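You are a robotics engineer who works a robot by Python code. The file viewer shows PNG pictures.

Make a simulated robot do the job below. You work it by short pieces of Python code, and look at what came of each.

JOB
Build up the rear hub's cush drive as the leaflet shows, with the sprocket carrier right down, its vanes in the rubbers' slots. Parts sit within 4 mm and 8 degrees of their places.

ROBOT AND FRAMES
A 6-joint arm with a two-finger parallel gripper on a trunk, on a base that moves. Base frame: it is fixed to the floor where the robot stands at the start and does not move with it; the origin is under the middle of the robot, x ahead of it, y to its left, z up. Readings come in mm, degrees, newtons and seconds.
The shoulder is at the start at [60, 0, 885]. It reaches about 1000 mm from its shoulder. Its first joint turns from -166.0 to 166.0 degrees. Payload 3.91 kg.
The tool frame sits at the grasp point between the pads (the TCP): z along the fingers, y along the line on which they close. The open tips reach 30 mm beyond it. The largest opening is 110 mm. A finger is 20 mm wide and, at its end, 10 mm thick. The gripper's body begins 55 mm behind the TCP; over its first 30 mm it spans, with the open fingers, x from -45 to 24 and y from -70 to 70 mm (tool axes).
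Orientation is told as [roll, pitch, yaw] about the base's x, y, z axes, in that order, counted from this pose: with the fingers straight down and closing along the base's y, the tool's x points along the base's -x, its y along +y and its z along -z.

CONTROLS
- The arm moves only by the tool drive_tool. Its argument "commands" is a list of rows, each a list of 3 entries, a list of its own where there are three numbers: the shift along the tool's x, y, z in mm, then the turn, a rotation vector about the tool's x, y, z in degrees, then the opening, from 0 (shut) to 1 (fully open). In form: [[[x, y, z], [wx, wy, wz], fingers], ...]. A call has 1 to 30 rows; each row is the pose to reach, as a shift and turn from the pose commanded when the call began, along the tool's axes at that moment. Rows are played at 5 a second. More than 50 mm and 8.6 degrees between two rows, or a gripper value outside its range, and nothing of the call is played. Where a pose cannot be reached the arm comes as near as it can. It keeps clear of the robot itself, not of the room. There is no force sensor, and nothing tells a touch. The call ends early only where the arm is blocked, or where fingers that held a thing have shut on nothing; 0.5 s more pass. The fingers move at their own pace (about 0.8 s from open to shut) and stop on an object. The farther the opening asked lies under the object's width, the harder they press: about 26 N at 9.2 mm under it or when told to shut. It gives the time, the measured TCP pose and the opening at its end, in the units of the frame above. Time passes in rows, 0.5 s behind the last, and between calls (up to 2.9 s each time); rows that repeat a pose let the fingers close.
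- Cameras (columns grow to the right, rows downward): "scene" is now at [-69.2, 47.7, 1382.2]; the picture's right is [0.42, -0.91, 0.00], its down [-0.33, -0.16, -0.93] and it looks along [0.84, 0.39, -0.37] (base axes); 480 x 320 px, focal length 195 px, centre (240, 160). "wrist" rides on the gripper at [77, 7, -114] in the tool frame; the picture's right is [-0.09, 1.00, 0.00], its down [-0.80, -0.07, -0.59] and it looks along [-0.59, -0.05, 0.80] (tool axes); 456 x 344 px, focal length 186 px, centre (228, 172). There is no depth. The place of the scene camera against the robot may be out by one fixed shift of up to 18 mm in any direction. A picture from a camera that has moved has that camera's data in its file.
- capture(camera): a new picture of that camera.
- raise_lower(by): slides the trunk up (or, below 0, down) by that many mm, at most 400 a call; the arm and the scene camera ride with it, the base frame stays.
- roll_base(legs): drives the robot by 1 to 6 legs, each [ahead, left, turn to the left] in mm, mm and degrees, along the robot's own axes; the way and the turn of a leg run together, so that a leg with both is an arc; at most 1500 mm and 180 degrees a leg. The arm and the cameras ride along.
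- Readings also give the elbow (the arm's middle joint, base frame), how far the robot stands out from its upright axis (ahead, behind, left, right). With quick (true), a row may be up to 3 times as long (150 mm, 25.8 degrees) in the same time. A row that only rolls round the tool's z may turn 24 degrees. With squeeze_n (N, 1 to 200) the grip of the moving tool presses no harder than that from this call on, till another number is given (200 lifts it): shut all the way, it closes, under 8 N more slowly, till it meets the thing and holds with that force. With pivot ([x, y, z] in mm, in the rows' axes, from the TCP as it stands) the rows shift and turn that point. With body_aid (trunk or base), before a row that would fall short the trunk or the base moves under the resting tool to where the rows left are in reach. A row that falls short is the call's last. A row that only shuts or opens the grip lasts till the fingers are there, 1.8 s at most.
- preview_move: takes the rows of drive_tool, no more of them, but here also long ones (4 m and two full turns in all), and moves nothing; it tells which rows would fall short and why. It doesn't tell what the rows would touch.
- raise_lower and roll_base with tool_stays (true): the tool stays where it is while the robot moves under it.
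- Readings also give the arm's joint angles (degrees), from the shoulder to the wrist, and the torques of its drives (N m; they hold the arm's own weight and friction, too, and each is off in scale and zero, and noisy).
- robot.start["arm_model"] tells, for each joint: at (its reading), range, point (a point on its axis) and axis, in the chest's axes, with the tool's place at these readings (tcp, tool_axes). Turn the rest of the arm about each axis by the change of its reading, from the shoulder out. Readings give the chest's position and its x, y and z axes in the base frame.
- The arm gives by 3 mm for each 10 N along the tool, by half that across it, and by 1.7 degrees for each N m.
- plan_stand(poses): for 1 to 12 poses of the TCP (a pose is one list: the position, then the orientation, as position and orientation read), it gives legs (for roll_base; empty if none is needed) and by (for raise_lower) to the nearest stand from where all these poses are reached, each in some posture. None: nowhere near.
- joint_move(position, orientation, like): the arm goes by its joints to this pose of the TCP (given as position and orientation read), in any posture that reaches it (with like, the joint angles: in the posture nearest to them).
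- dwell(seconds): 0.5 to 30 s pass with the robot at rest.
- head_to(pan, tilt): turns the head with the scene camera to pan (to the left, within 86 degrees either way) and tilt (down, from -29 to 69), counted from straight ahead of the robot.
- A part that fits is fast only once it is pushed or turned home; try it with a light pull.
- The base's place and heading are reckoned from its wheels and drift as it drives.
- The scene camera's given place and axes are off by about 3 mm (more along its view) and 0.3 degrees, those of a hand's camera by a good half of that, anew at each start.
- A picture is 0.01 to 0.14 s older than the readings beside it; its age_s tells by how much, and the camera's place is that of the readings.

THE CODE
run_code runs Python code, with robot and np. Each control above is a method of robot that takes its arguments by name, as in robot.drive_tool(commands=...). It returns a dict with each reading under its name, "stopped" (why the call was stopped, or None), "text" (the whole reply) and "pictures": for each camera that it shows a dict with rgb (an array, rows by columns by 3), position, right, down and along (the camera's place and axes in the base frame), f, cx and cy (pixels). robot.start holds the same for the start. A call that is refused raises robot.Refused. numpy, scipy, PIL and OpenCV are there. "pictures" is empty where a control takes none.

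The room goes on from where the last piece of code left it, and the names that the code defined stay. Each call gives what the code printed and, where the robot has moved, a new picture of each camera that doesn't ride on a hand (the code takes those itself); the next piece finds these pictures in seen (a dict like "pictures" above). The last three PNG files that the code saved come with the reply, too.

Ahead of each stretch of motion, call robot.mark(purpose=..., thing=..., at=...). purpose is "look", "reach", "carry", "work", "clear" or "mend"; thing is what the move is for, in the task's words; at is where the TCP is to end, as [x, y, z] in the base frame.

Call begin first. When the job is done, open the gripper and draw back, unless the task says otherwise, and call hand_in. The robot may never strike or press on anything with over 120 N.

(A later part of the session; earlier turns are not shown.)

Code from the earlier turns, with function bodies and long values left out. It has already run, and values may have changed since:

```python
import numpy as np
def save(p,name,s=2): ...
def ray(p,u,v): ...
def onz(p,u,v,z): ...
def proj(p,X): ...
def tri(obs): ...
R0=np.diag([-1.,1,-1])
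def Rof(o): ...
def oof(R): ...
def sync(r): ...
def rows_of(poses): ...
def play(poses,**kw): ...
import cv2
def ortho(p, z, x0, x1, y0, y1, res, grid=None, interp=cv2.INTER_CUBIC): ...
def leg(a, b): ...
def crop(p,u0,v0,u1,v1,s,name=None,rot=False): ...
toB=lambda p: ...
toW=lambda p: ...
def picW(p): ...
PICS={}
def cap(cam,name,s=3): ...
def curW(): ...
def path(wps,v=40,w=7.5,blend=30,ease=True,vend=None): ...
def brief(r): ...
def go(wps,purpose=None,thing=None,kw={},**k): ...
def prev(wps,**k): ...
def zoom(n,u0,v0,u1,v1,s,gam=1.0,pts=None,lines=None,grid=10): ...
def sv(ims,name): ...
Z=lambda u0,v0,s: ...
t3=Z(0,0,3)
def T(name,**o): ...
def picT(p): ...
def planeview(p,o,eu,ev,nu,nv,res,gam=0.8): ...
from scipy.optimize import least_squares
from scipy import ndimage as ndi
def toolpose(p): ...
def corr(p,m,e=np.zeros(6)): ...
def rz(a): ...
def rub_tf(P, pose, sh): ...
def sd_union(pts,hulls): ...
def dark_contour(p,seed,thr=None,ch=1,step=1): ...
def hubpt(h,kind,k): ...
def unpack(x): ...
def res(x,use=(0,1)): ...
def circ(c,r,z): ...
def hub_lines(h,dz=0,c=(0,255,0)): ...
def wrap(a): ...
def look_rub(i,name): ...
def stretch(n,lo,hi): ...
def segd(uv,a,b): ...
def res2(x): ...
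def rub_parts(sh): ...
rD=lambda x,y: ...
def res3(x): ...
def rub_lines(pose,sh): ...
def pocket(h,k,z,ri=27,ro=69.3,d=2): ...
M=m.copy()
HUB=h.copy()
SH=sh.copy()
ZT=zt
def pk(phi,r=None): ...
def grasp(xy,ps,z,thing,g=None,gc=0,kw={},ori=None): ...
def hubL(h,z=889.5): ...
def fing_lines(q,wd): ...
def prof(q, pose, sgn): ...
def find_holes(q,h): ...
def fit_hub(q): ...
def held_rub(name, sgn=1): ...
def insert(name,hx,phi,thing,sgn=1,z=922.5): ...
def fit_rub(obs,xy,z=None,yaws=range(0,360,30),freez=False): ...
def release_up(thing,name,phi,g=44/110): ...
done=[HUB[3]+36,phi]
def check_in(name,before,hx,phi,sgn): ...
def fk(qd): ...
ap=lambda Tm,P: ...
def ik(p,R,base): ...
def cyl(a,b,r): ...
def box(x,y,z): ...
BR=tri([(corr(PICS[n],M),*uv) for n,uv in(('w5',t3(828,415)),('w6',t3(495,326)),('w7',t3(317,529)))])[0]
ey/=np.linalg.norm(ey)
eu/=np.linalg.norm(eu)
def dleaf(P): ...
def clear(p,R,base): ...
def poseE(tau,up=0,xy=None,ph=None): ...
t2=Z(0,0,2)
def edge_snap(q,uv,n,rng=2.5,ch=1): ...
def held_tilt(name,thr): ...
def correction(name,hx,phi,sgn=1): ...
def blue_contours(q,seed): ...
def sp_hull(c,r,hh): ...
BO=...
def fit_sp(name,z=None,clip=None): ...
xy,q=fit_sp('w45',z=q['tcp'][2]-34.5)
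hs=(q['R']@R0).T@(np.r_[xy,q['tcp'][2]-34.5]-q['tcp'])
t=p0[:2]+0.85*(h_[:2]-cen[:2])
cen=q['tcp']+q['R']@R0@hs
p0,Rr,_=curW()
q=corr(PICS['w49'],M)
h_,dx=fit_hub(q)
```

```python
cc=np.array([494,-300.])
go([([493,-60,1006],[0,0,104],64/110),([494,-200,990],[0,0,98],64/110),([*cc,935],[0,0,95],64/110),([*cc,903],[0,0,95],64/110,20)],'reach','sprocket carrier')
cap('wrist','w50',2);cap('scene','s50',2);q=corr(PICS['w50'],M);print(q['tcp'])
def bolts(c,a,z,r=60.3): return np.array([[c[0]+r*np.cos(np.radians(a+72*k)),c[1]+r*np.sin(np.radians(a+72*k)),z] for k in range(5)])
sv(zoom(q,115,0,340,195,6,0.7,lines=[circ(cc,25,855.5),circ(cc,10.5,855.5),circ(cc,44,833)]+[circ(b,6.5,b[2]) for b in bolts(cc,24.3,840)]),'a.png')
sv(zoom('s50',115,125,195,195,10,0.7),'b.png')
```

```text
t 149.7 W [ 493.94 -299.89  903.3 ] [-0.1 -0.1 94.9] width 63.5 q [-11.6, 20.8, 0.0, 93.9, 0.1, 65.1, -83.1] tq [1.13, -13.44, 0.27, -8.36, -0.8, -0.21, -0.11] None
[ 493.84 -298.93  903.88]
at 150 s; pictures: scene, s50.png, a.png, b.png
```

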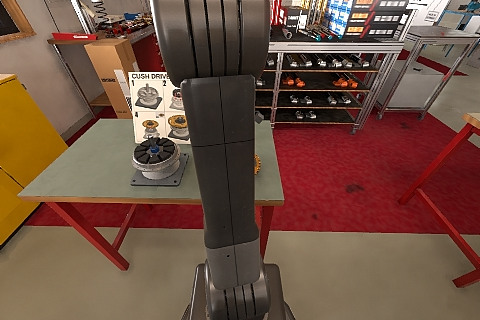

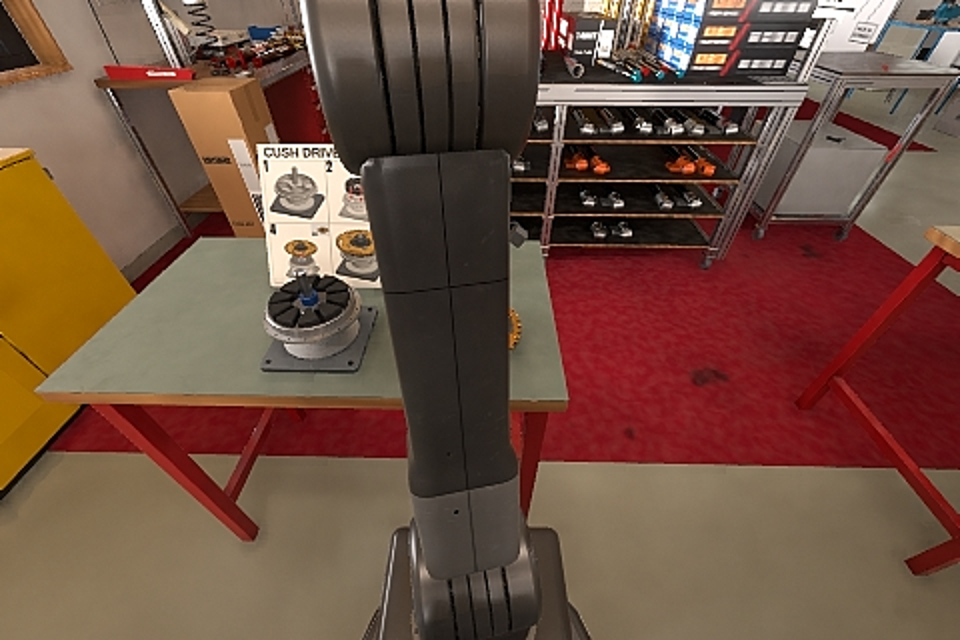

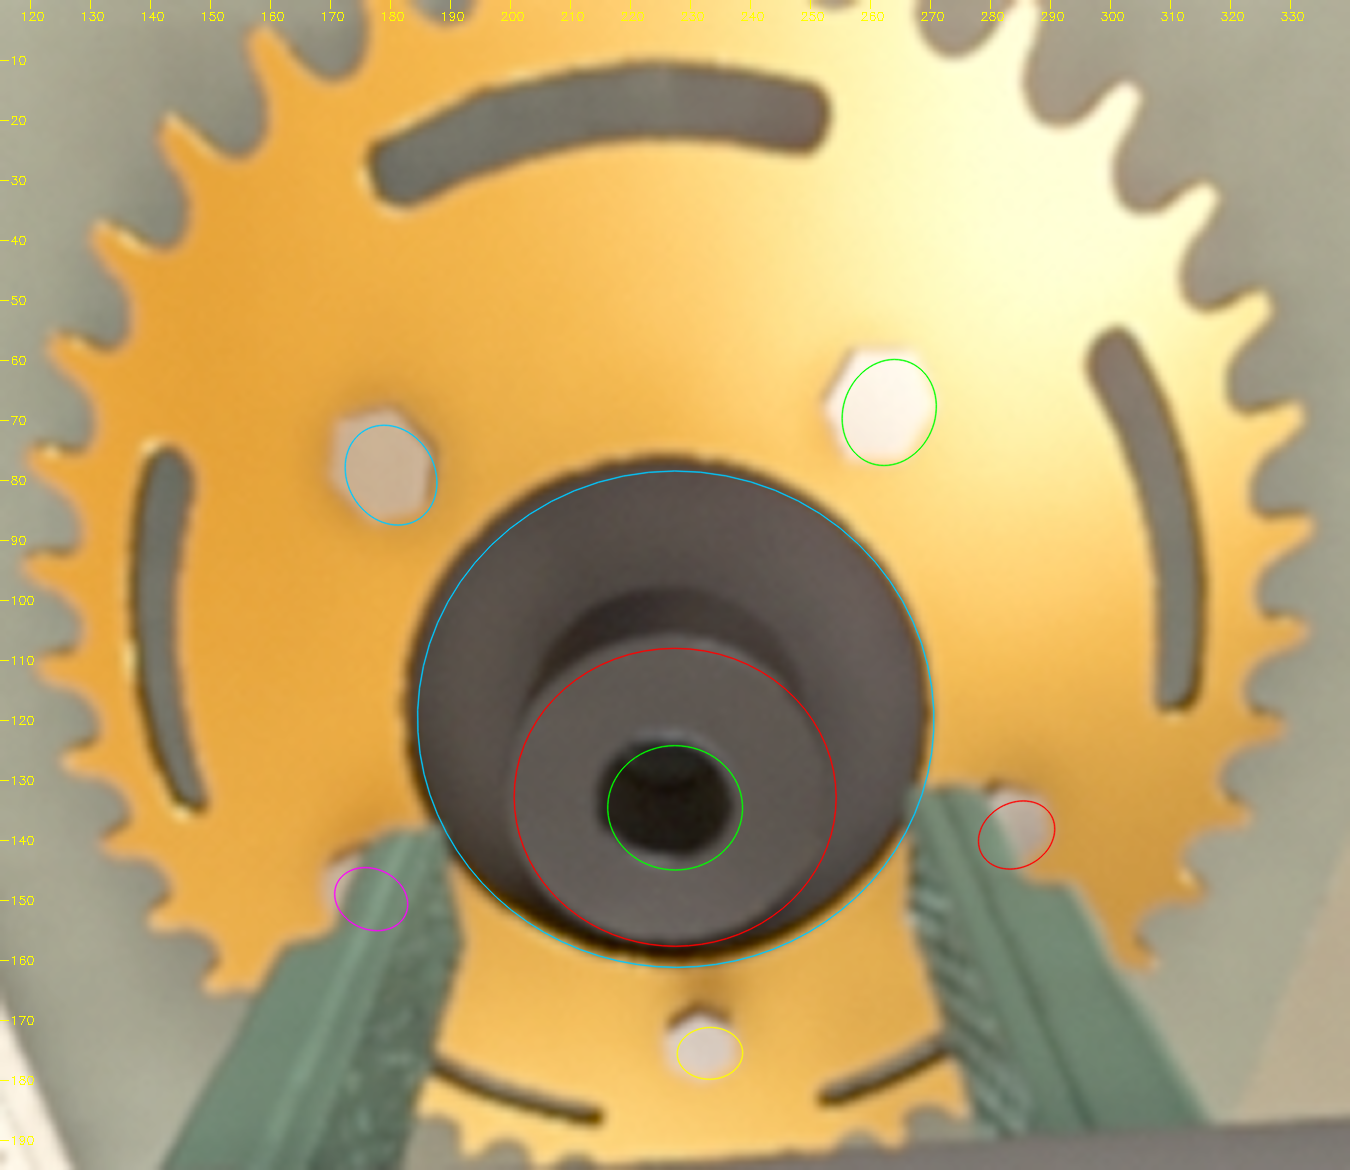

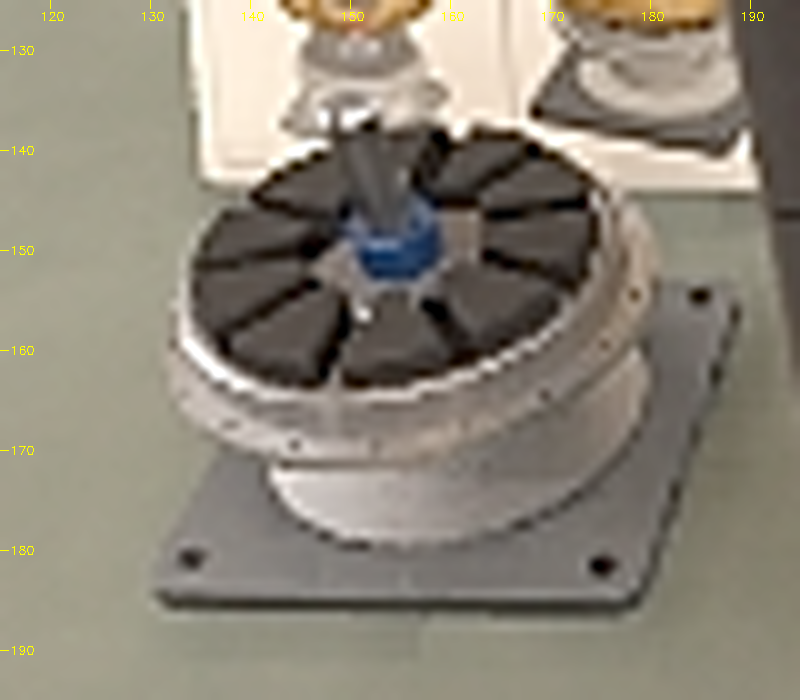

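```python
c50=Z(115,0,6)
def orange(q):
    a=q['rgb'].astype(float);return a[...,0]-a[...,2]
def ring_obs(q,c,r,z,angs,ch,rng=3.5,mn=4):
    a=np.radians(np.array(angs,float));P=lambda r:np.stack([c[0]+r*np.cos(a),c[1]+r*np.sin(a),z+0*a],1)
    uv=proj(q,P(r));n=proj(q,P(r+.5))-uv;n/=np.linalg.norm(n,axis=1)[:,None]
    e,s=edge_snap(q,uv,n,rng,ch);return e[s>mn]
def fit_circle(q,e,z):
    P=np.array([onz(q,*uv,z) for uv in e])[:,:2]
    s=least_squares(lambda x:np.linalg.norm(P-x[:2],axis=1)-x[2],[*P.mean(0),30],loss='soft_l1',f_scale=.3);return s.x,np.median(np.abs(s.fun)).round(2),len(P)
q=corr(PICS['w50'],M);cc=np.array([495.5,-301.5])
print('inner edge',fit_circle(q,ring_obs(q,cc,44.5,833,range(0,360,5),[1,0,-1]),833))
print('hole',fit_circle(q,ring_obs(q,cc,10.7,855.5,range(0,360,10),1),855.5))
for k,uv in((3,(879,405)),(4,(381,467)),(1,(699,1043))):
    P=onz(q,*c50(*uv),840);print(P,np.linalg.norm(P[:2]-cc).round(1),(np.degrees(np.arctan2(*(P[:2]-cc)[::-1]))%72).round(1))
CO={'w50':{3:c50(879,405),4:c50(381,467),1:c50(699,1043),'h':c50(666,797)},
    'w35':{3:t2(593.5,173),2:t2(668,204),1:t2(637.5,284),4:t2(528,241),'h':t2(601.5,249)},
    'w42':{0:t2(783,142.5),1:t2(673,214),2:t2(679,272),'h':t2(756,233)},'w39':{0:t2(771,135),1:t2(666,204.5),2:t2(672,264),'h':t2(744,224)}}
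for n in BO: CO[n]={kk:uv for kk,uv in zip((2,1,0,4,3),BO[n]) if uv}
CO['w5']['h']=t3(741,282);CO['w6']['h']=t3(299,174);CO['w7']['h']=t3(99,378)
def f(x):
    o=[x[6:]/1.5]
    for i,n in enumerate(CO):
        q=corr(PICS[n],M);c=x[:2]+x[6+2*i:8+2*i];B=bolts(c,x[2],x[3],x[4])
        for k,uv in CO[n].items():o.append((proj(q,[*c,x[5]] if k=='h' else B[k])-uv)/0.4)
    return np.concatenate(o)
s=least_squares(f,np.r_[cc,24.3,840,60,855.5,np.zeros(2*len(CO))],loss='soft_l1');print(s.x,np.sqrt(np.mean(s.fun**2)));CAR=s.x.copy()
q=corr(PICS['w42'],M);c=CAR[:2]+CAR[10:12]
sv(zoom(q,295,15,456,160,7,0.7,lines=[circ(c,25,CAR[5]),circ(c,25,828),circ(c,44.7,833),circ(c,96,833)]),'a.png')
print('boss foot',[np.linalg.norm(onz(corr(PICS['w50'],M),*c50(667,587),z)[:2]-CAR[:2]-CAR[6:8]).round(1) for z in(824,826,828,830)])
```

```text
inner edge (array([ 495.35, -301.68,   44.42]), np.float64(0.15), 70)
hole (array([ 495.54, -301.3 ,   10.19]), np.float64(0.38), 36)
[ 465.57 -353.4   840.  ] 59.9 24.0
[ 535.79 -345.76  840.  ] 59.9 24.3
[ 489.49 -242.64  840.  ] 59.2 23.8
[ 495.23 -300.61   24.22  839.1    60.15  854.37    0.25   -0.6    -0.56
    1.13    0.96   -2.2     0.66   -2.46    0.47    1.23   -1.07    1.06
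   -0.8     0.36] 0.8220307273975794
boss foot [np.float64(23.8), np.float64(24.3), np.float64(24.8), np.float64(25.4)]
at 150 s; pictures: a.png
```

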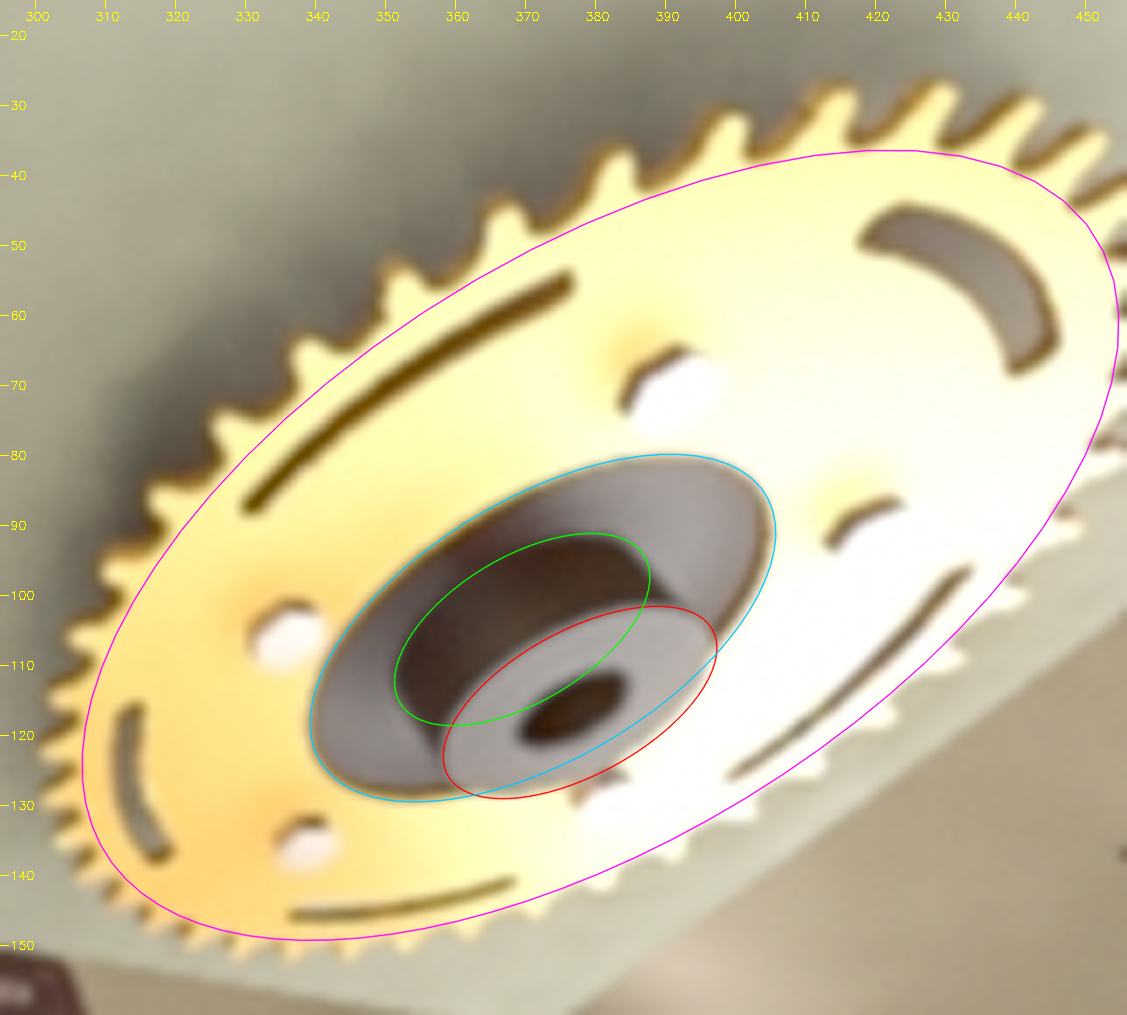

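```python
r=grasp([495.5,-302.1],95,864,'sprocket carrier')
cap('wrist','w51',2);q=corr(PICS['w51'],M);print(q['tcp'],oof(q['R']))
print('inner edge',fit_circle(q,ring_obs(q,cc,44.5,833,range(200,350,4),[1,0,-1]),833))
assert 45<r['width']<53
p0,Rr,_=curW()
r=go([(p0+[0,0,10],Rr,0,4),(p0+[0,0,28],Rr,0,8)],'carry','sprocket carrier')
cap('wrist','w52',2)
sv([zoom('w51',150,40,310,195,4,0.7),zoom('w52',150,40,310,195,4,0.7)],'b.png')
```

```text
t 152.1 W [ 494.29 -300.14  863.  ] [ 0.   0.  94.9] width 48.9 q [-11.4, 24.3, 0.0, 96.8, 0.1, 58.8, -83.4] tq [1.22, -14.43, 0.13, -8.42, -0.69, -0.51, -0.04] None
[ 494.82 -299.35  862.28] [-0.07 -0.13 94.96]
inner edge (array([ 494.38, -301.09,   44.36]), np.float64(0.06), 38)
t 153.9 W [ 494.98 -300.03  891.3 ] [ 0.1 -0.1 94.8] width 48.9 q [-11.4, 22.0, 0.0, 94.5, 0.1, 63.5, -83.4] tq [0.47, -18.1, -0.44, -11.98, -1.24, -0.1, -0.15] None
at 154 s; pictures: scene, w51.png, w52.png, b.png
```

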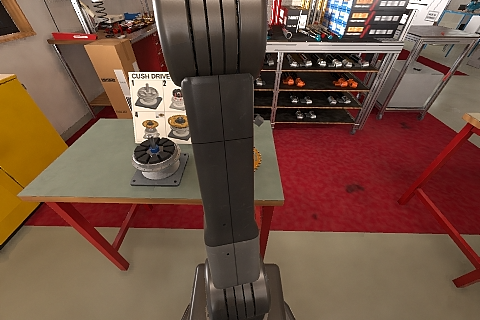

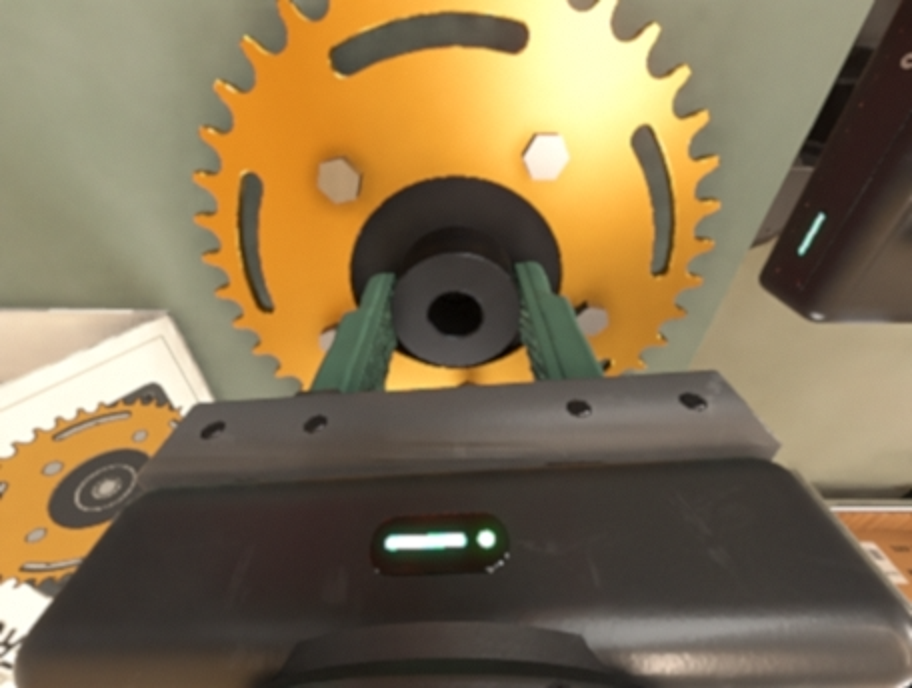

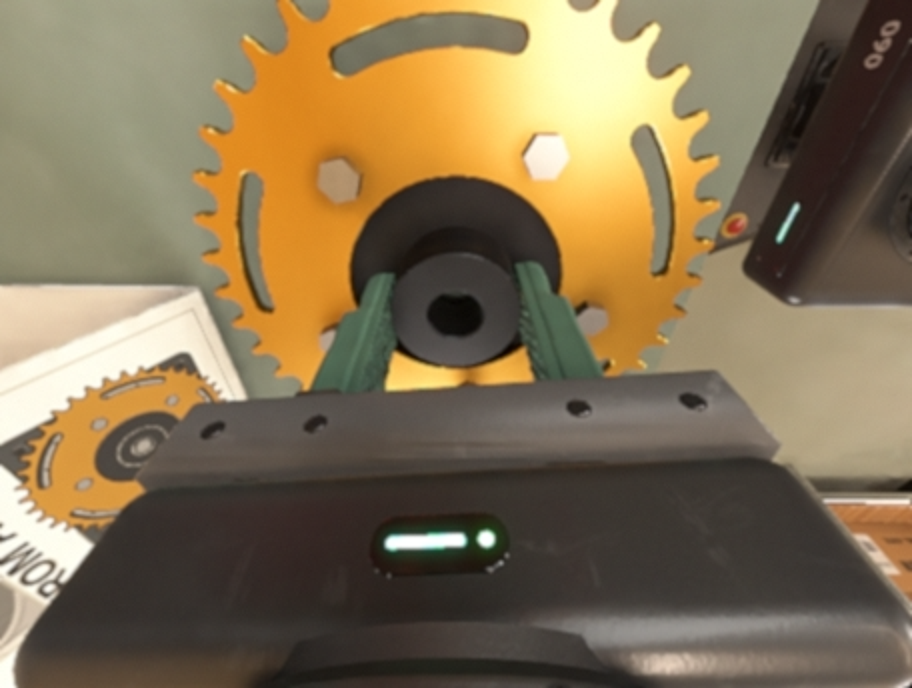

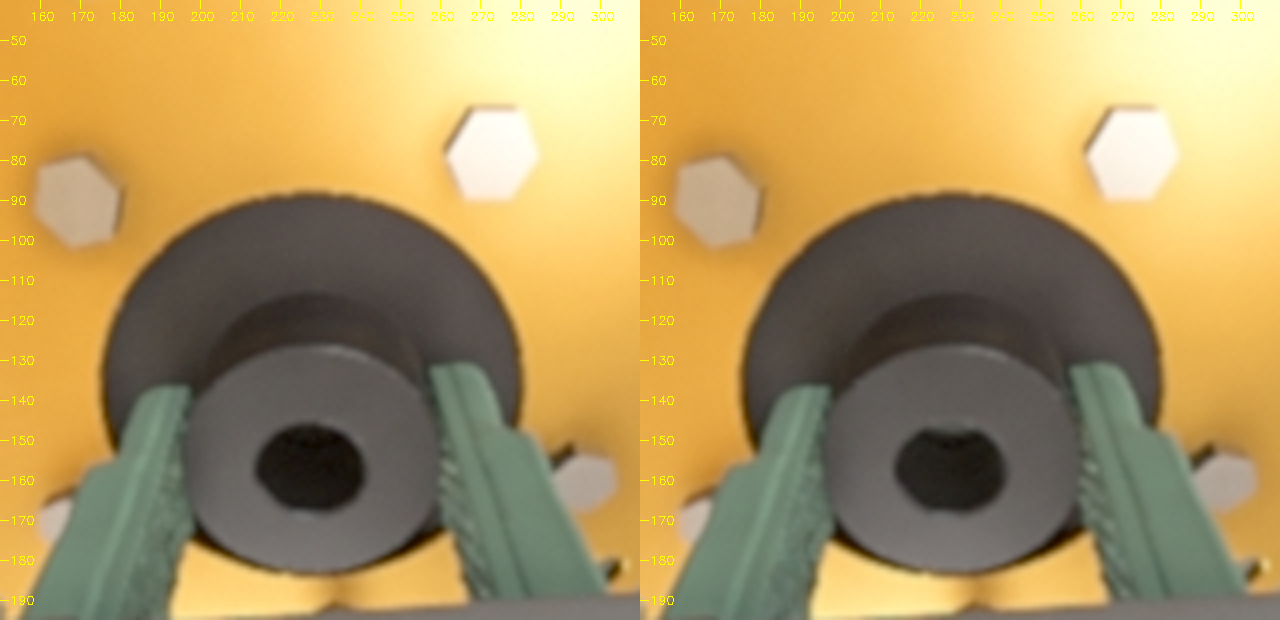

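```python
def held_car(name,dz=-29.5):
    q=corr(PICS[name],M);qq=picT(q);F=R0
    qq=dict(qq,**{k:F@qq[k] for k in('position','right','down','along')})
    x,e,n=fit_circle(qq,ring_obs(qq,[-1.7,.6],44.4,dz,range(105,256,3),[1,0,-1]),dz)
    a=q['rgb'].astype(float);sat=(a[...,0]-a[...,2])/(a[...,0]+10);ys=[]
    for u,v in((169,90),(273,78)):
        w=cv2.resize(sat[v-18:v+18,u-18:u+18],None,fx=6,fy=6,interpolation=cv2.INTER_CUBIC);th=(w[108,108]+np.median(np.r_[w[0],w[-1]]))/2
        lab,_=ndi.label(w<th);c=np.array(ndi.center_of_mass(lab==lab[108,108]))[::-1];P=onz(qq,*((c+.5)/6+[u-18,v-18]),dz+4.5)[:2]-x[:2];ys.append(np.degrees(np.arctan2(P[1],P[0]))%72)
    print('carrier in hand',x,e,n,np.round(ys,2));return np.r_[x[:2],dz],np.mean(ys)
hc,ya=held_car('w52')
ps=(HUB[3]-0.08+36-ya)%72;print(ps)
HC=np.array([494.7,-19.9])  # commanded place at which the spacer went on centred
p0,Rr,_=curW();t=HC-(rz(ps)@hc)[:2]
r=go([([495,-290,950],[0,0,93],0,16),([495,-165,1040],[0,0,82],0,22),([*t,1040],[0,0,ps],0,20),([*t,1029],[0,0,ps],0,7)],'carry','sprocket carrier')
cap('wrist','w53',2);hc2,ya2=held_car('w53');q=corr(PICS['w53'],M);print(t,q['tcp'],oof(q['R']),q['tcp']+q['R']@R0@hc2)
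```

```text
carrier in hand [-1.7   0.61 44.38] 0.03 51 [1.71 0.32]
69.86521969272354
t 159.4 W [ 494.84  -17.35 1028.1 ] [ 0.1 -0.2 70.2] width 48.9 q [-42.8, 27.1, 0.0, 63.8, 0.1, 88.9, -27.3] tq [1.21, -23.0, 0.03, -13.69, -1.32, -0.1, -0.09] None
carrier in hand [-1.65  0.64 44.4 ] 0.07 51 [1.62 0.43]
[495.86 -18.51] [ 495.85  -17.35 1028.38] [ 0.06 -0.21 70.28] [494.7  -18.57 998.87]
at 159 s; pictures: scene, w53.png
```

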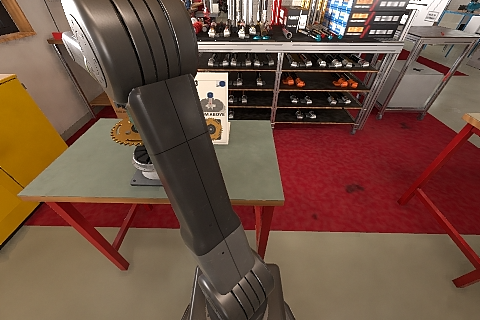

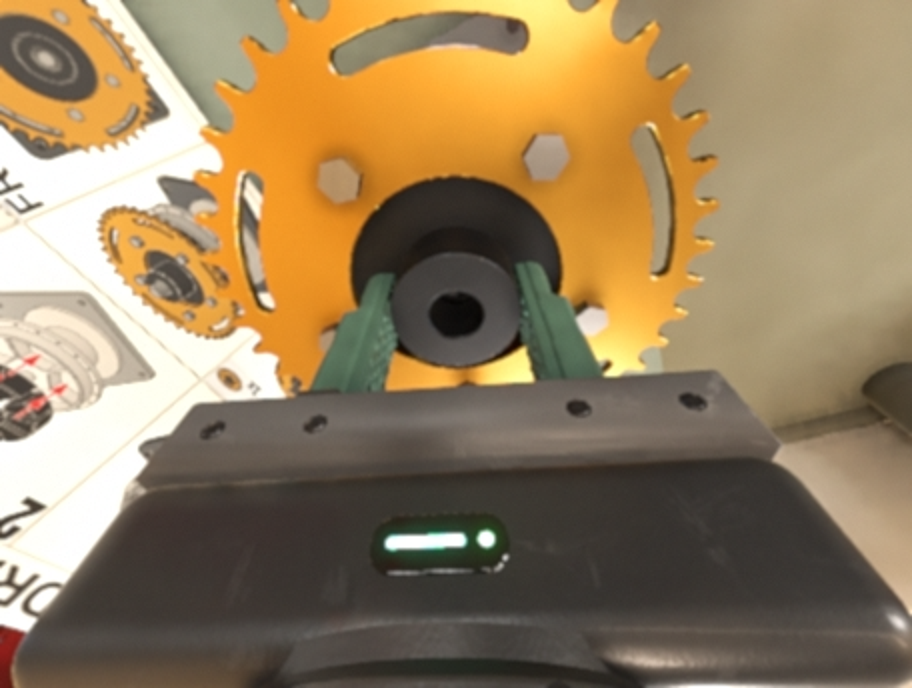

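```python
def plate_bolt(name,k=0,R_=7):
    q=corr(PICS[name],M);uv=proj(q,hubpt(HUB,'plate',k));u,v=uv.astype(int);g=q['rgb'].astype(float).mean(2)
    v0=max(v-R_,0);w=cv2.resize(g[v0:v+R_+1,u-R_:u+R_+1],None,fx=8,fy=8,interpolation=cv2.INTER_CUBIC)
    cy,cx=int((uv[1]-v0)*8),int((uv[0]-u+R_)*8);lo=w[cy-8:cy+8,cx-8:cx+8].min();hi=np.percentile(np.r_[w[0],w[-1],w[:,0],w[:,-1]],30)
    lab,_=ndi.label(ndi.binary_opening(w<(lo+hi)/2,iterations=8));c=(np.array(ndi.center_of_mass(lab==lab[cy,cx]))[::-1]+.5)/8+[u-R_,v0]
    X=onz(q,*c,811);return X,q
ims=[]
for n in('w46','w47','w49'):
    X,q=plate_bolt(n);h_,_=fit_hub(q);print(n,X[:2]-h_[:2])
X,q=plate_bolt('w53');cen=q['tcp']+q['R']@R0@hc2;print('w53',X[:2]-cen[:2],hubpt(HUB,'plate',0)[:2]-HUB[:2])
sv([zoom(q,205,0,275,40,12,0.8,lines=[circ(X,5.5,811)]),zoom(stretch(q,0,90),205,138,250,175,12)],'a.png')
s=picW(seen['scene']);sv(zoom(s,100,105,175,190,10,0.6),'b.png')
```

```text
hub d [-1.26  1.57  0.11 -0.07] 9 rms 0.15
w46 [-75.87 -73.44]
hub d [-1.2   1.89  1.21 -0.08] 8 rms 0.1
w47 [-76.37 -73.57]
hub d [-0.17  1.44 -0.97 -0.15] 9 rms 0.15
w49 [-75.6  -73.53]
w53 [-76.05 -72.52] [-76.61 -73.75]
at 159 s; pictures: a.png, b.png
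```

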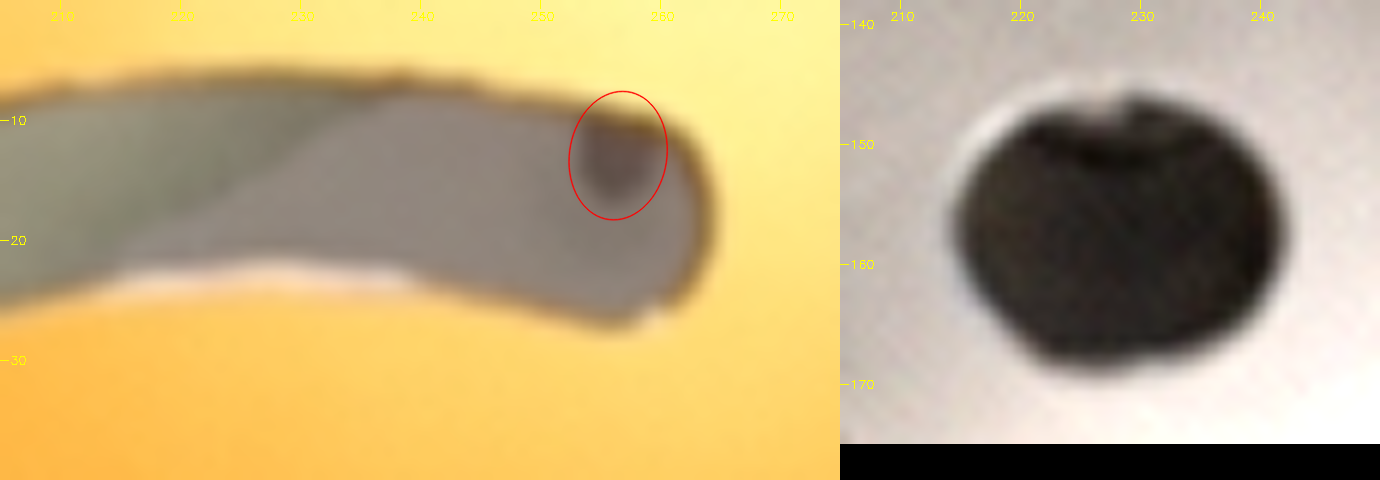

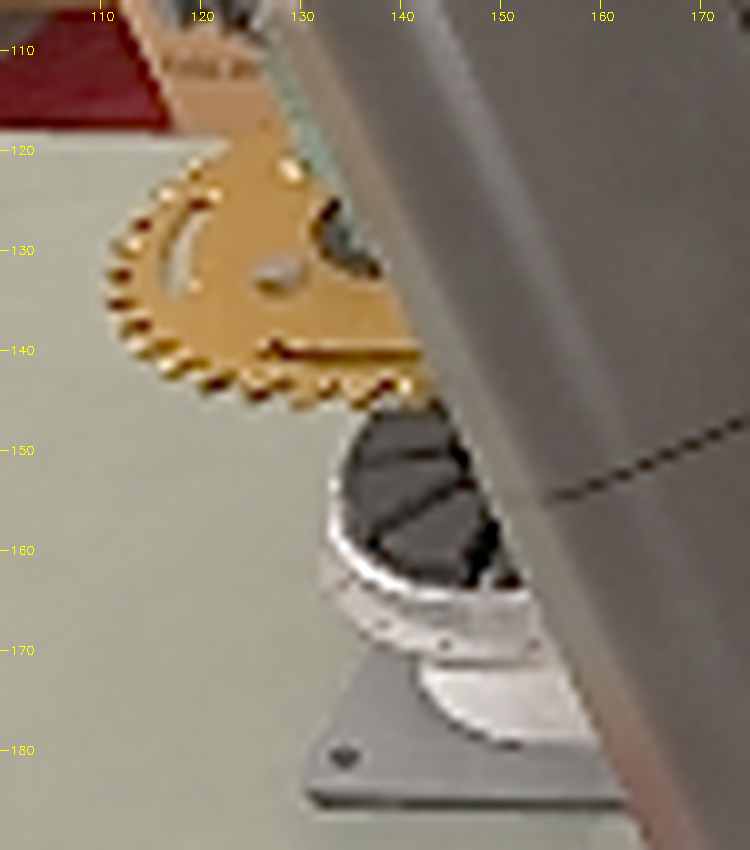

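```python
p0,Rr,_=curW();t=p0[:2]+[0,0.3]
r=go([([*t,1012],Rr,0,5),([*t,992],Rr,0,3.5)],'carry','sprocket carrier')
cap('wrist','w54',2);hc2,ya2=held_car('w54');X,q=plate_bolt('w54');cen=q['tcp']+q['R']@R0@hc2;print(q['tcp'],oof(q['R']),X[:2]-cen[:2])
sv([zoom(q,205,0,275,40,12,0.8),zoom(stretch(q,0,90),205,138,250,175,12)],'a.png')
```

```text
t 161.9 W [494.61 -17.18 991.  ] [ 0.1  0.  69.7] width 48.9 q [-42.8, 28.2, 0.0, 68.3, 0.1, 83.5, -26.8] tq [1.02, -22.39, 0.36, -13.39, -1.35, -0.21, -0.11] None
carrier in hand [-1.63  0.62 44.41] 0.06 51 [1.59 0.41]
[495.14 -18.   991.09] [ 0.02 -0.07 69.69] [-77.2 -74.9]
at 162 s; pictures: scene, w54.png, a.png
```

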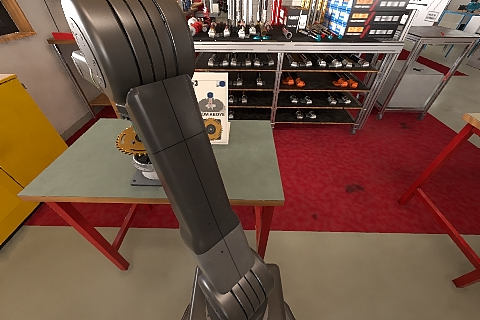

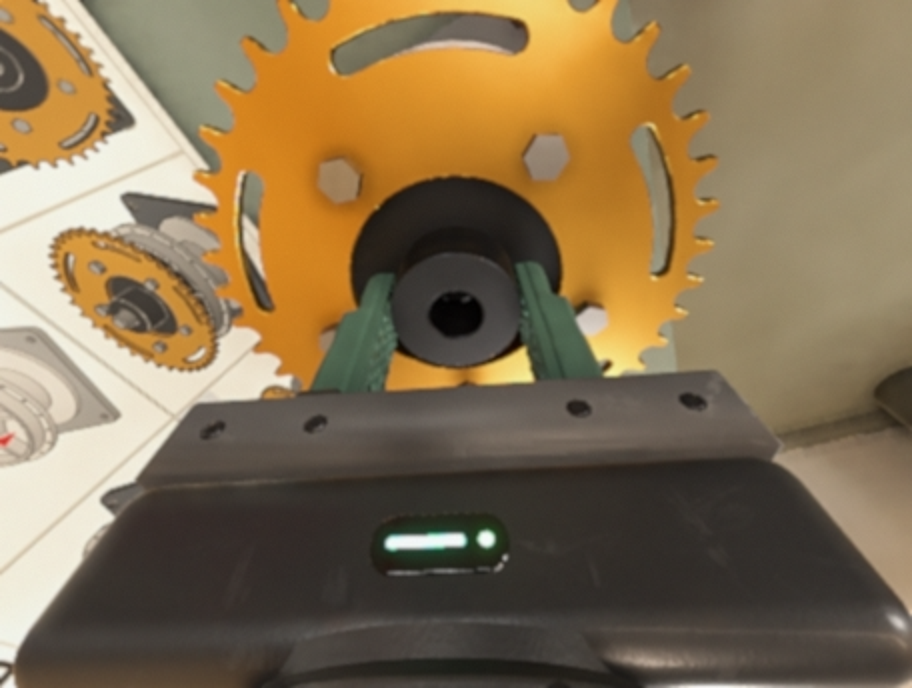

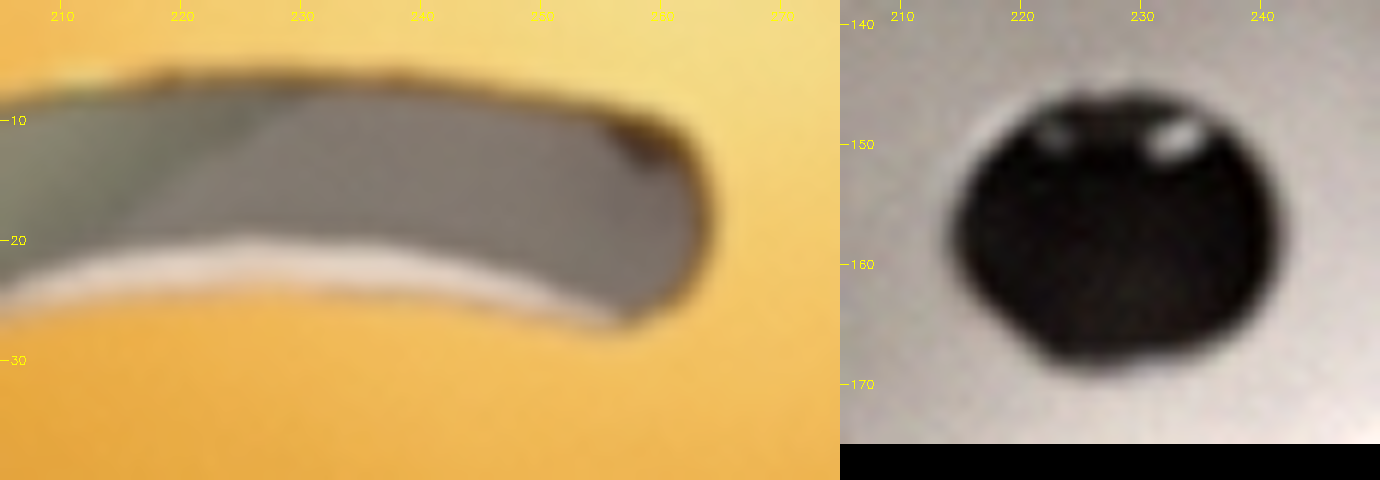

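```python
r=go([([*t,970],Rr,0,6),([*t,957],Rr,0,3)],'carry','sprocket carrier')
cap('wrist','w55',2);hc2,ya2=held_car('w55');q=corr(PICS['w55'],M);print(q['tcp'],oof(q['R']))
if r['joint torques'][1]<-21 and r['joint torques'][3]<-11.8:
    r=go([([*t,946],Rr,0,3)],'carry','sprocket carrier')
    cap('wrist','w56',2);hc2,ya2=held_car('w56');q=corr(PICS['w56'],M);print(q['tcp'],oof(q['R']))
```

```text
t 164.2 W [494.11 -17.87 956.1 ] [ 0.1  0.1 69.7] width 48.9 q [-42.8, 29.7, 0.0, 71.9, 0.0, 78.5, -26.7] tq [-0.39, -22.15, 0.09, -13.76, -1.01, -0.81, -0.07] None
carrier in hand [-1.62  0.6  44.42] 0.05 51 [1.57 0.38]
[495.96 -15.93 957.63] [ 0.04 -0.03 69.77]
t 165.7 W [495.54 -17.95 952.  ] [ 0.  -0.1 69.7] width 48.9 q [-42.8, 29.9, 0.0, 72.4, 0.0, 77.6, -26.8] tq [0.29, -14.14, 0.04, -6.58, -0.43, -0.35, -0.15] None
carrier in hand [-1.63  0.63 44.41] 0.06 51 [1.56 0.39]
[495.55 -16.81 952.25] [ 0.06 -0.11 69.68]
at 166 s; pictures: scene, w55.png, w56.png
```

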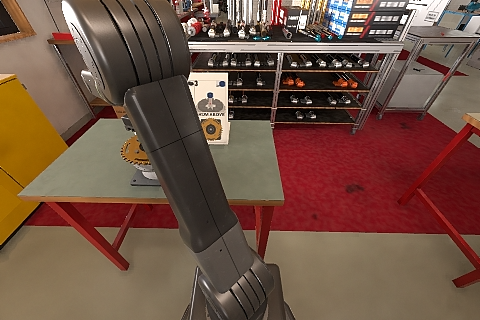

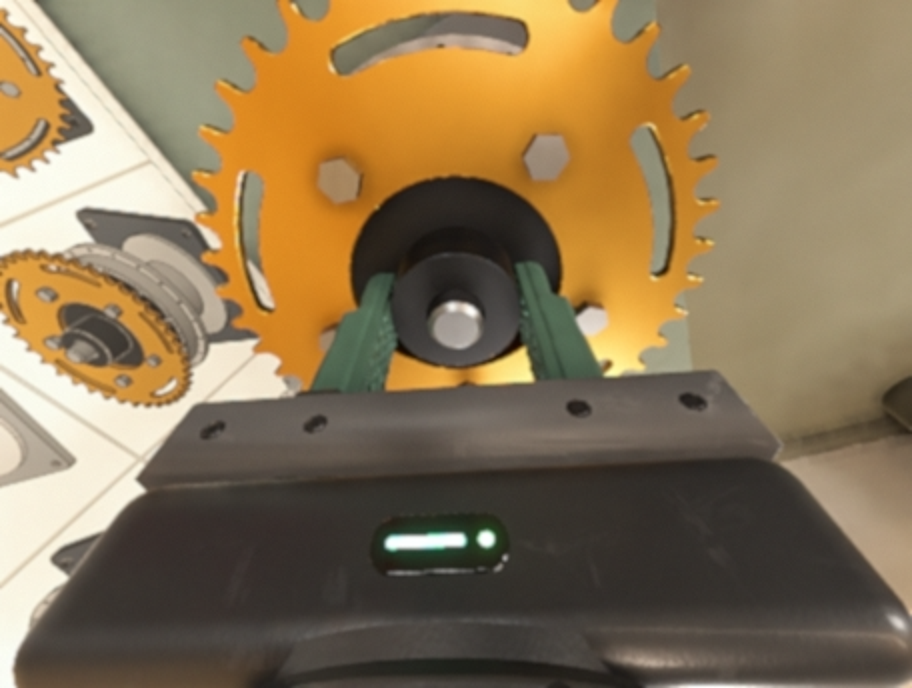

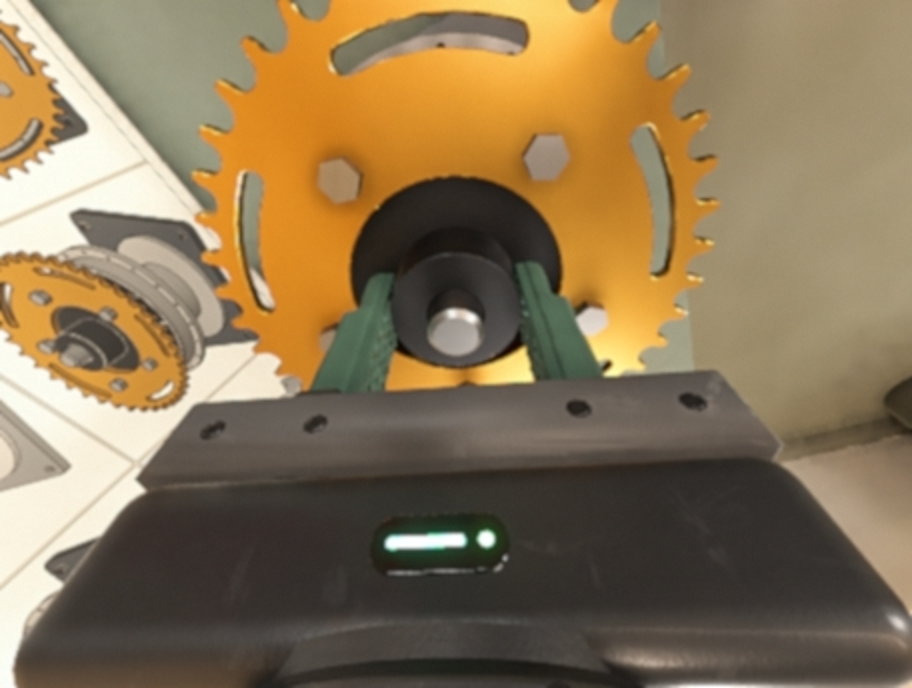

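```python
ims=[]
for n in('w21','w54'):
    im=planeview(corr(PICS[n],M),BR+ey*280+eu*140,-ey,-eu,140*8,140*8,1/8,1.3);ims.append(im)
sv(ims[0],'a.png');sv(ims[1],'b.png')
q=corr(PICS['w36'],M);c=np.array([495.3,-301.5]);L=[]
for a,col in((24.2,(0,255,0)),(60.2,(255,0,0))):
    for k in range(5):
        u=np.array([np.cos(np.radians(a+72*k)),np.sin(np.radians(a+72*k))]);L.append((np.array([[*(c+35*u),ZT],[*(c+62*u),ZT],[*(c+62*u),ZT+15]]),col))
sv([zoom(stretch(q,0,70),290,150,360,195,10),zoom(stretch(q,0,70),290,150,360,195,10,lines=L)],'c.png')
```

```text
at 166 s; pictures: a.png, b.png, c.png
```

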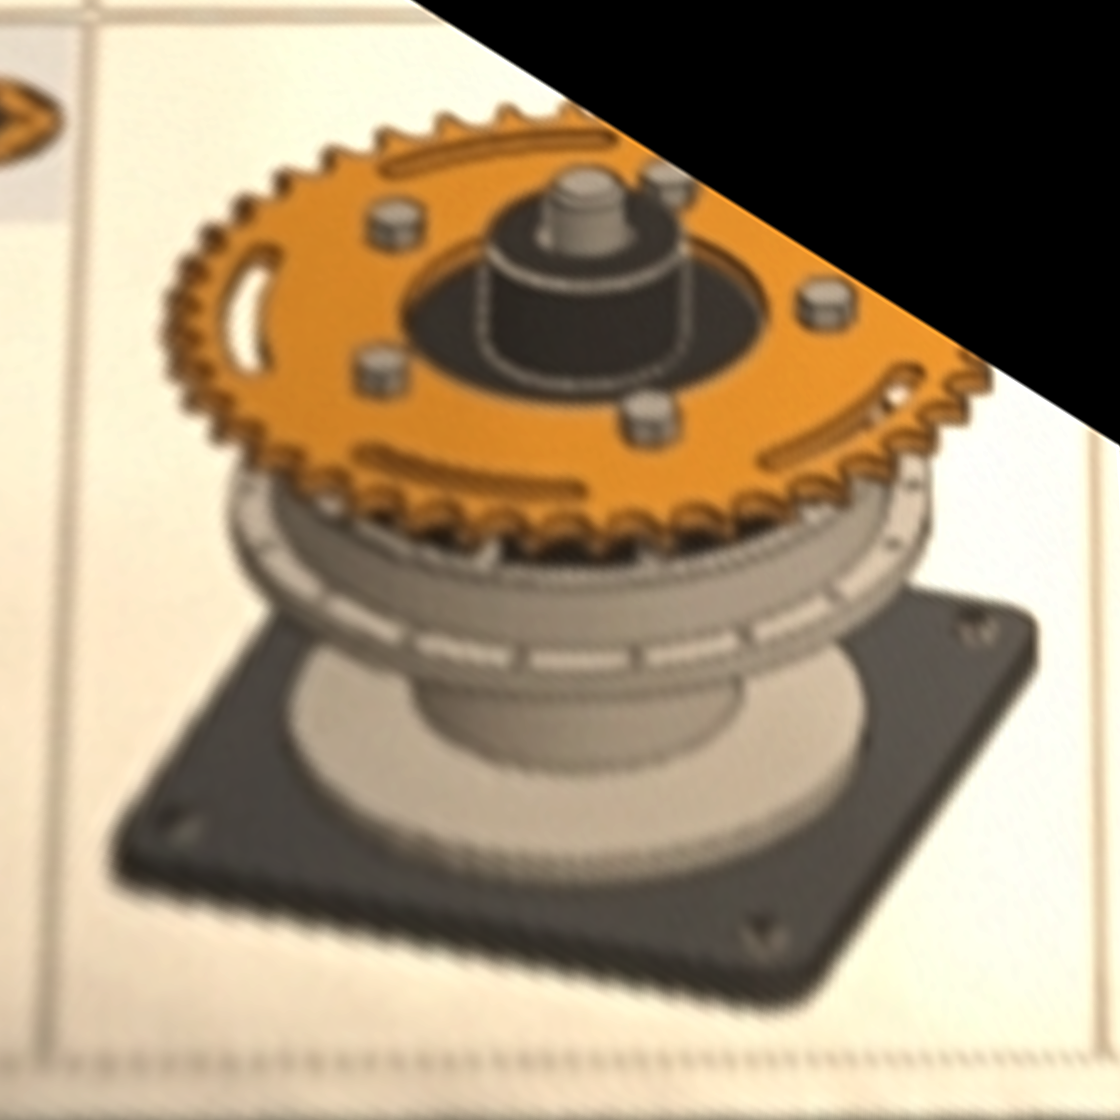

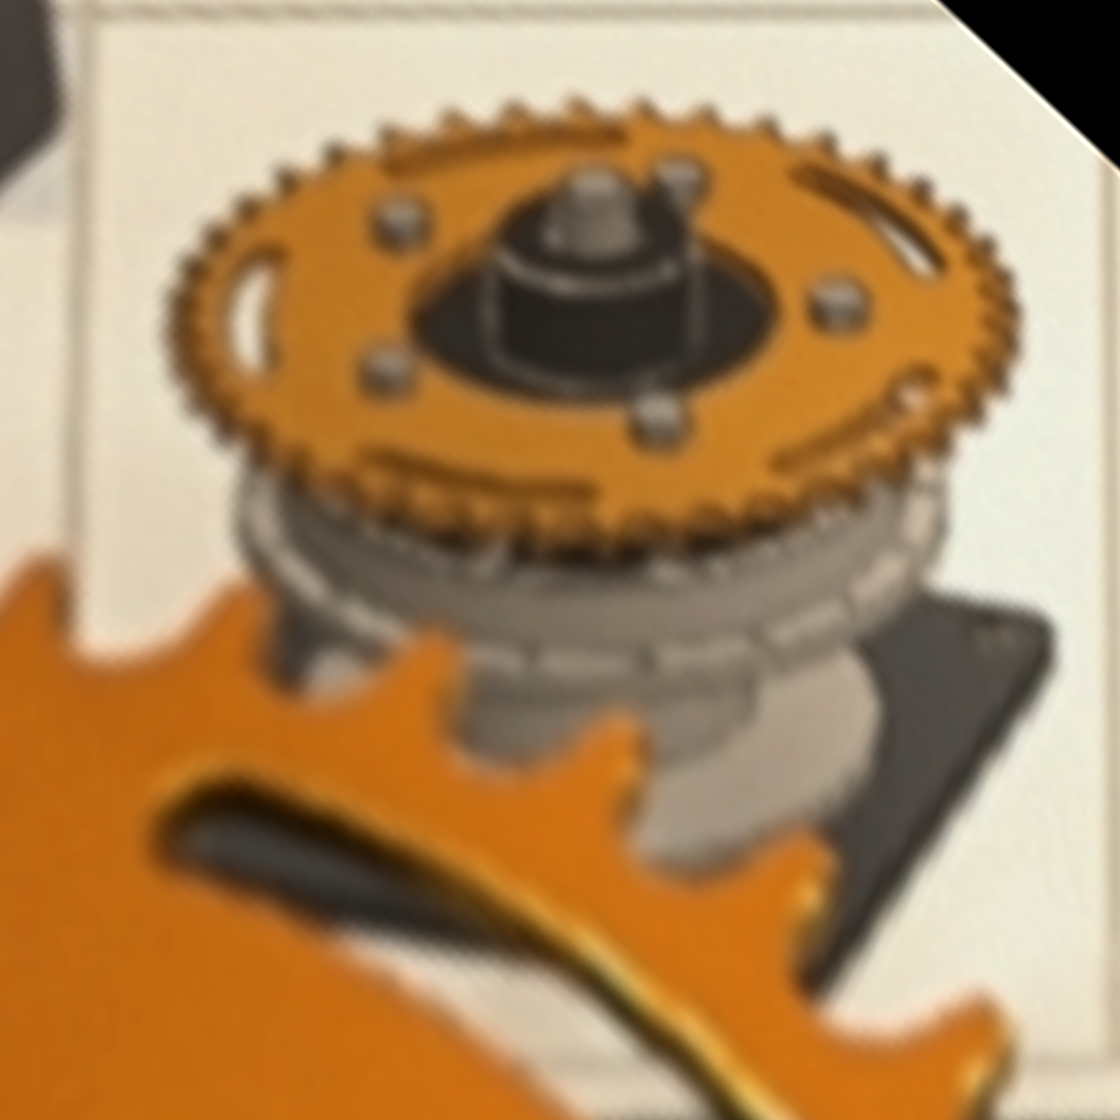

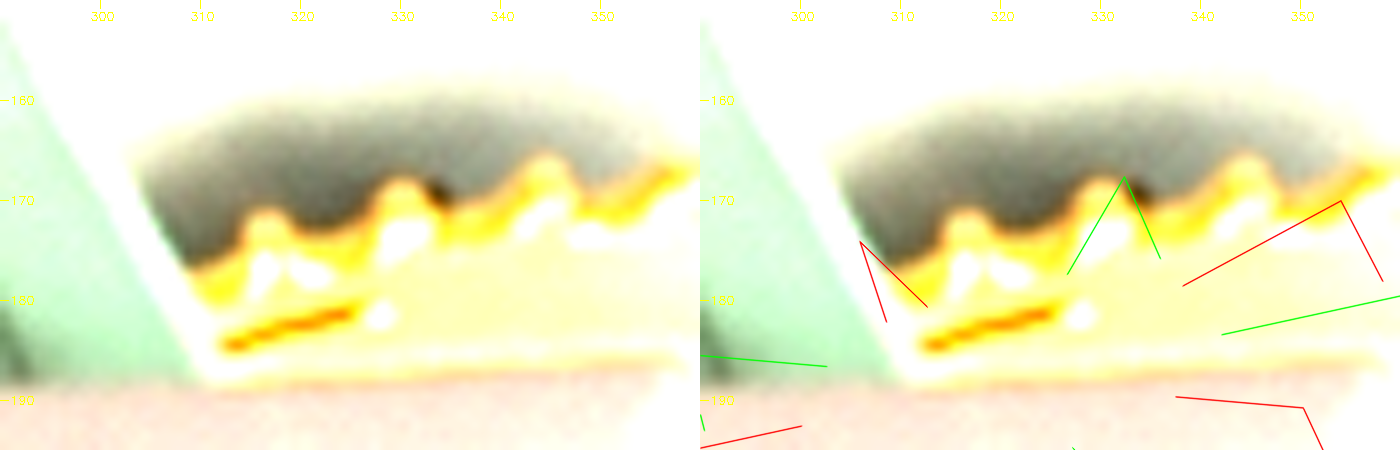

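```python
pol=lambda r,a,z:np.array([r*np.cos(np.radians(a)),r*np.sin(np.radians(a)),z])
# leaflet picture (a.png): azimuth 0 = the front bolt, positive to the right
LO=[(pol(106.3,45,810),(763,930),0),(pol(106.3,-45,810),(176,822),0),(pol(106.3,135,810),(976,626),0)]
LO+=[(pol(81.6,a,873.2),uv,0) for a,uv in zip(range(-70,71,20),[(263,548),(326,601),(411,641),(519,659),(636,657),(745,636),(836,596),(893,543)])]
LO+=[(pol(60.1,a,839.1),uv,1) for a,uv in((0,(649,407)),(72,(826,294)),(144,(668,176)),(216,(397,215)),(288,(382,359)))]
LO+=[(pol(0,0,854.6),(586,234),1),(pol(0,0,959),(585,185),2)]
def f(x):
    o=[]
    for P,uv,kind in LO:
        P=P+[0,0,(0,x[9],x[10])[kind]-880];P=P@rz(x[0]).T
        e=np.radians(x[1]);up=-P[0]*np.sin(e)+P[2]*np.cos(e);dep=1-(P[0]*np.cos(e)+P[2]*np.sin(e))*x[2]/1000+x[11]*up/1000+x[12]*P[1]/1000
        a,b=P[1]/dep,up/dep;o+=[(x[3]+x[5]*(a+x[7]*b)-uv[0])/2.5,(x[4]-x[5]*((1+x[6])*b+x[8]*a)-uv[1])/2.5]
    return np.r_[o,x[6:9]/0.02,x[11:13]/0.15]
s=least_squares(f,[15,35,1.5,580,470,4,0,0,0,88,0,0,0],loss='soft_l1');sg=np.sqrt(np.diag(np.linalg.inv(s.jac.T@s.jac)))
print(s.x,sg[9:11],np.sqrt(np.mean(s.fun**2)));print('leaflet: lift over table place',s.x[9],'axle stands out',959+s.x[10]-854.6-s.x[9])
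q=corr(PICS['w56'],M);cen=q['tcp']+q['R']@R0@hc2;print('real lift',cen[2]-833)
sv(zoom(q,195,120,262,190,14,0.6,lines=[circ(cen,25,cen[2]+21.6),circ(cen,8.3,cen[2]+21.6+14),circ(cen,8.3,cen[2]+21.6+20)]),'a.png')
```

```text
[ 15.07  30.2   -3.69 525.25 480.51   4.43  -0.06   0.22  -0.06 101.36
  23.09   0.6   -1.4 ] [2.74 6.03] 11.522673871060032
leaflet: lift over table place 101.35916792959651 axle stands out 26.128090020959263
real lift 89.74398705611259
at 166 s; pictures: a.png
```

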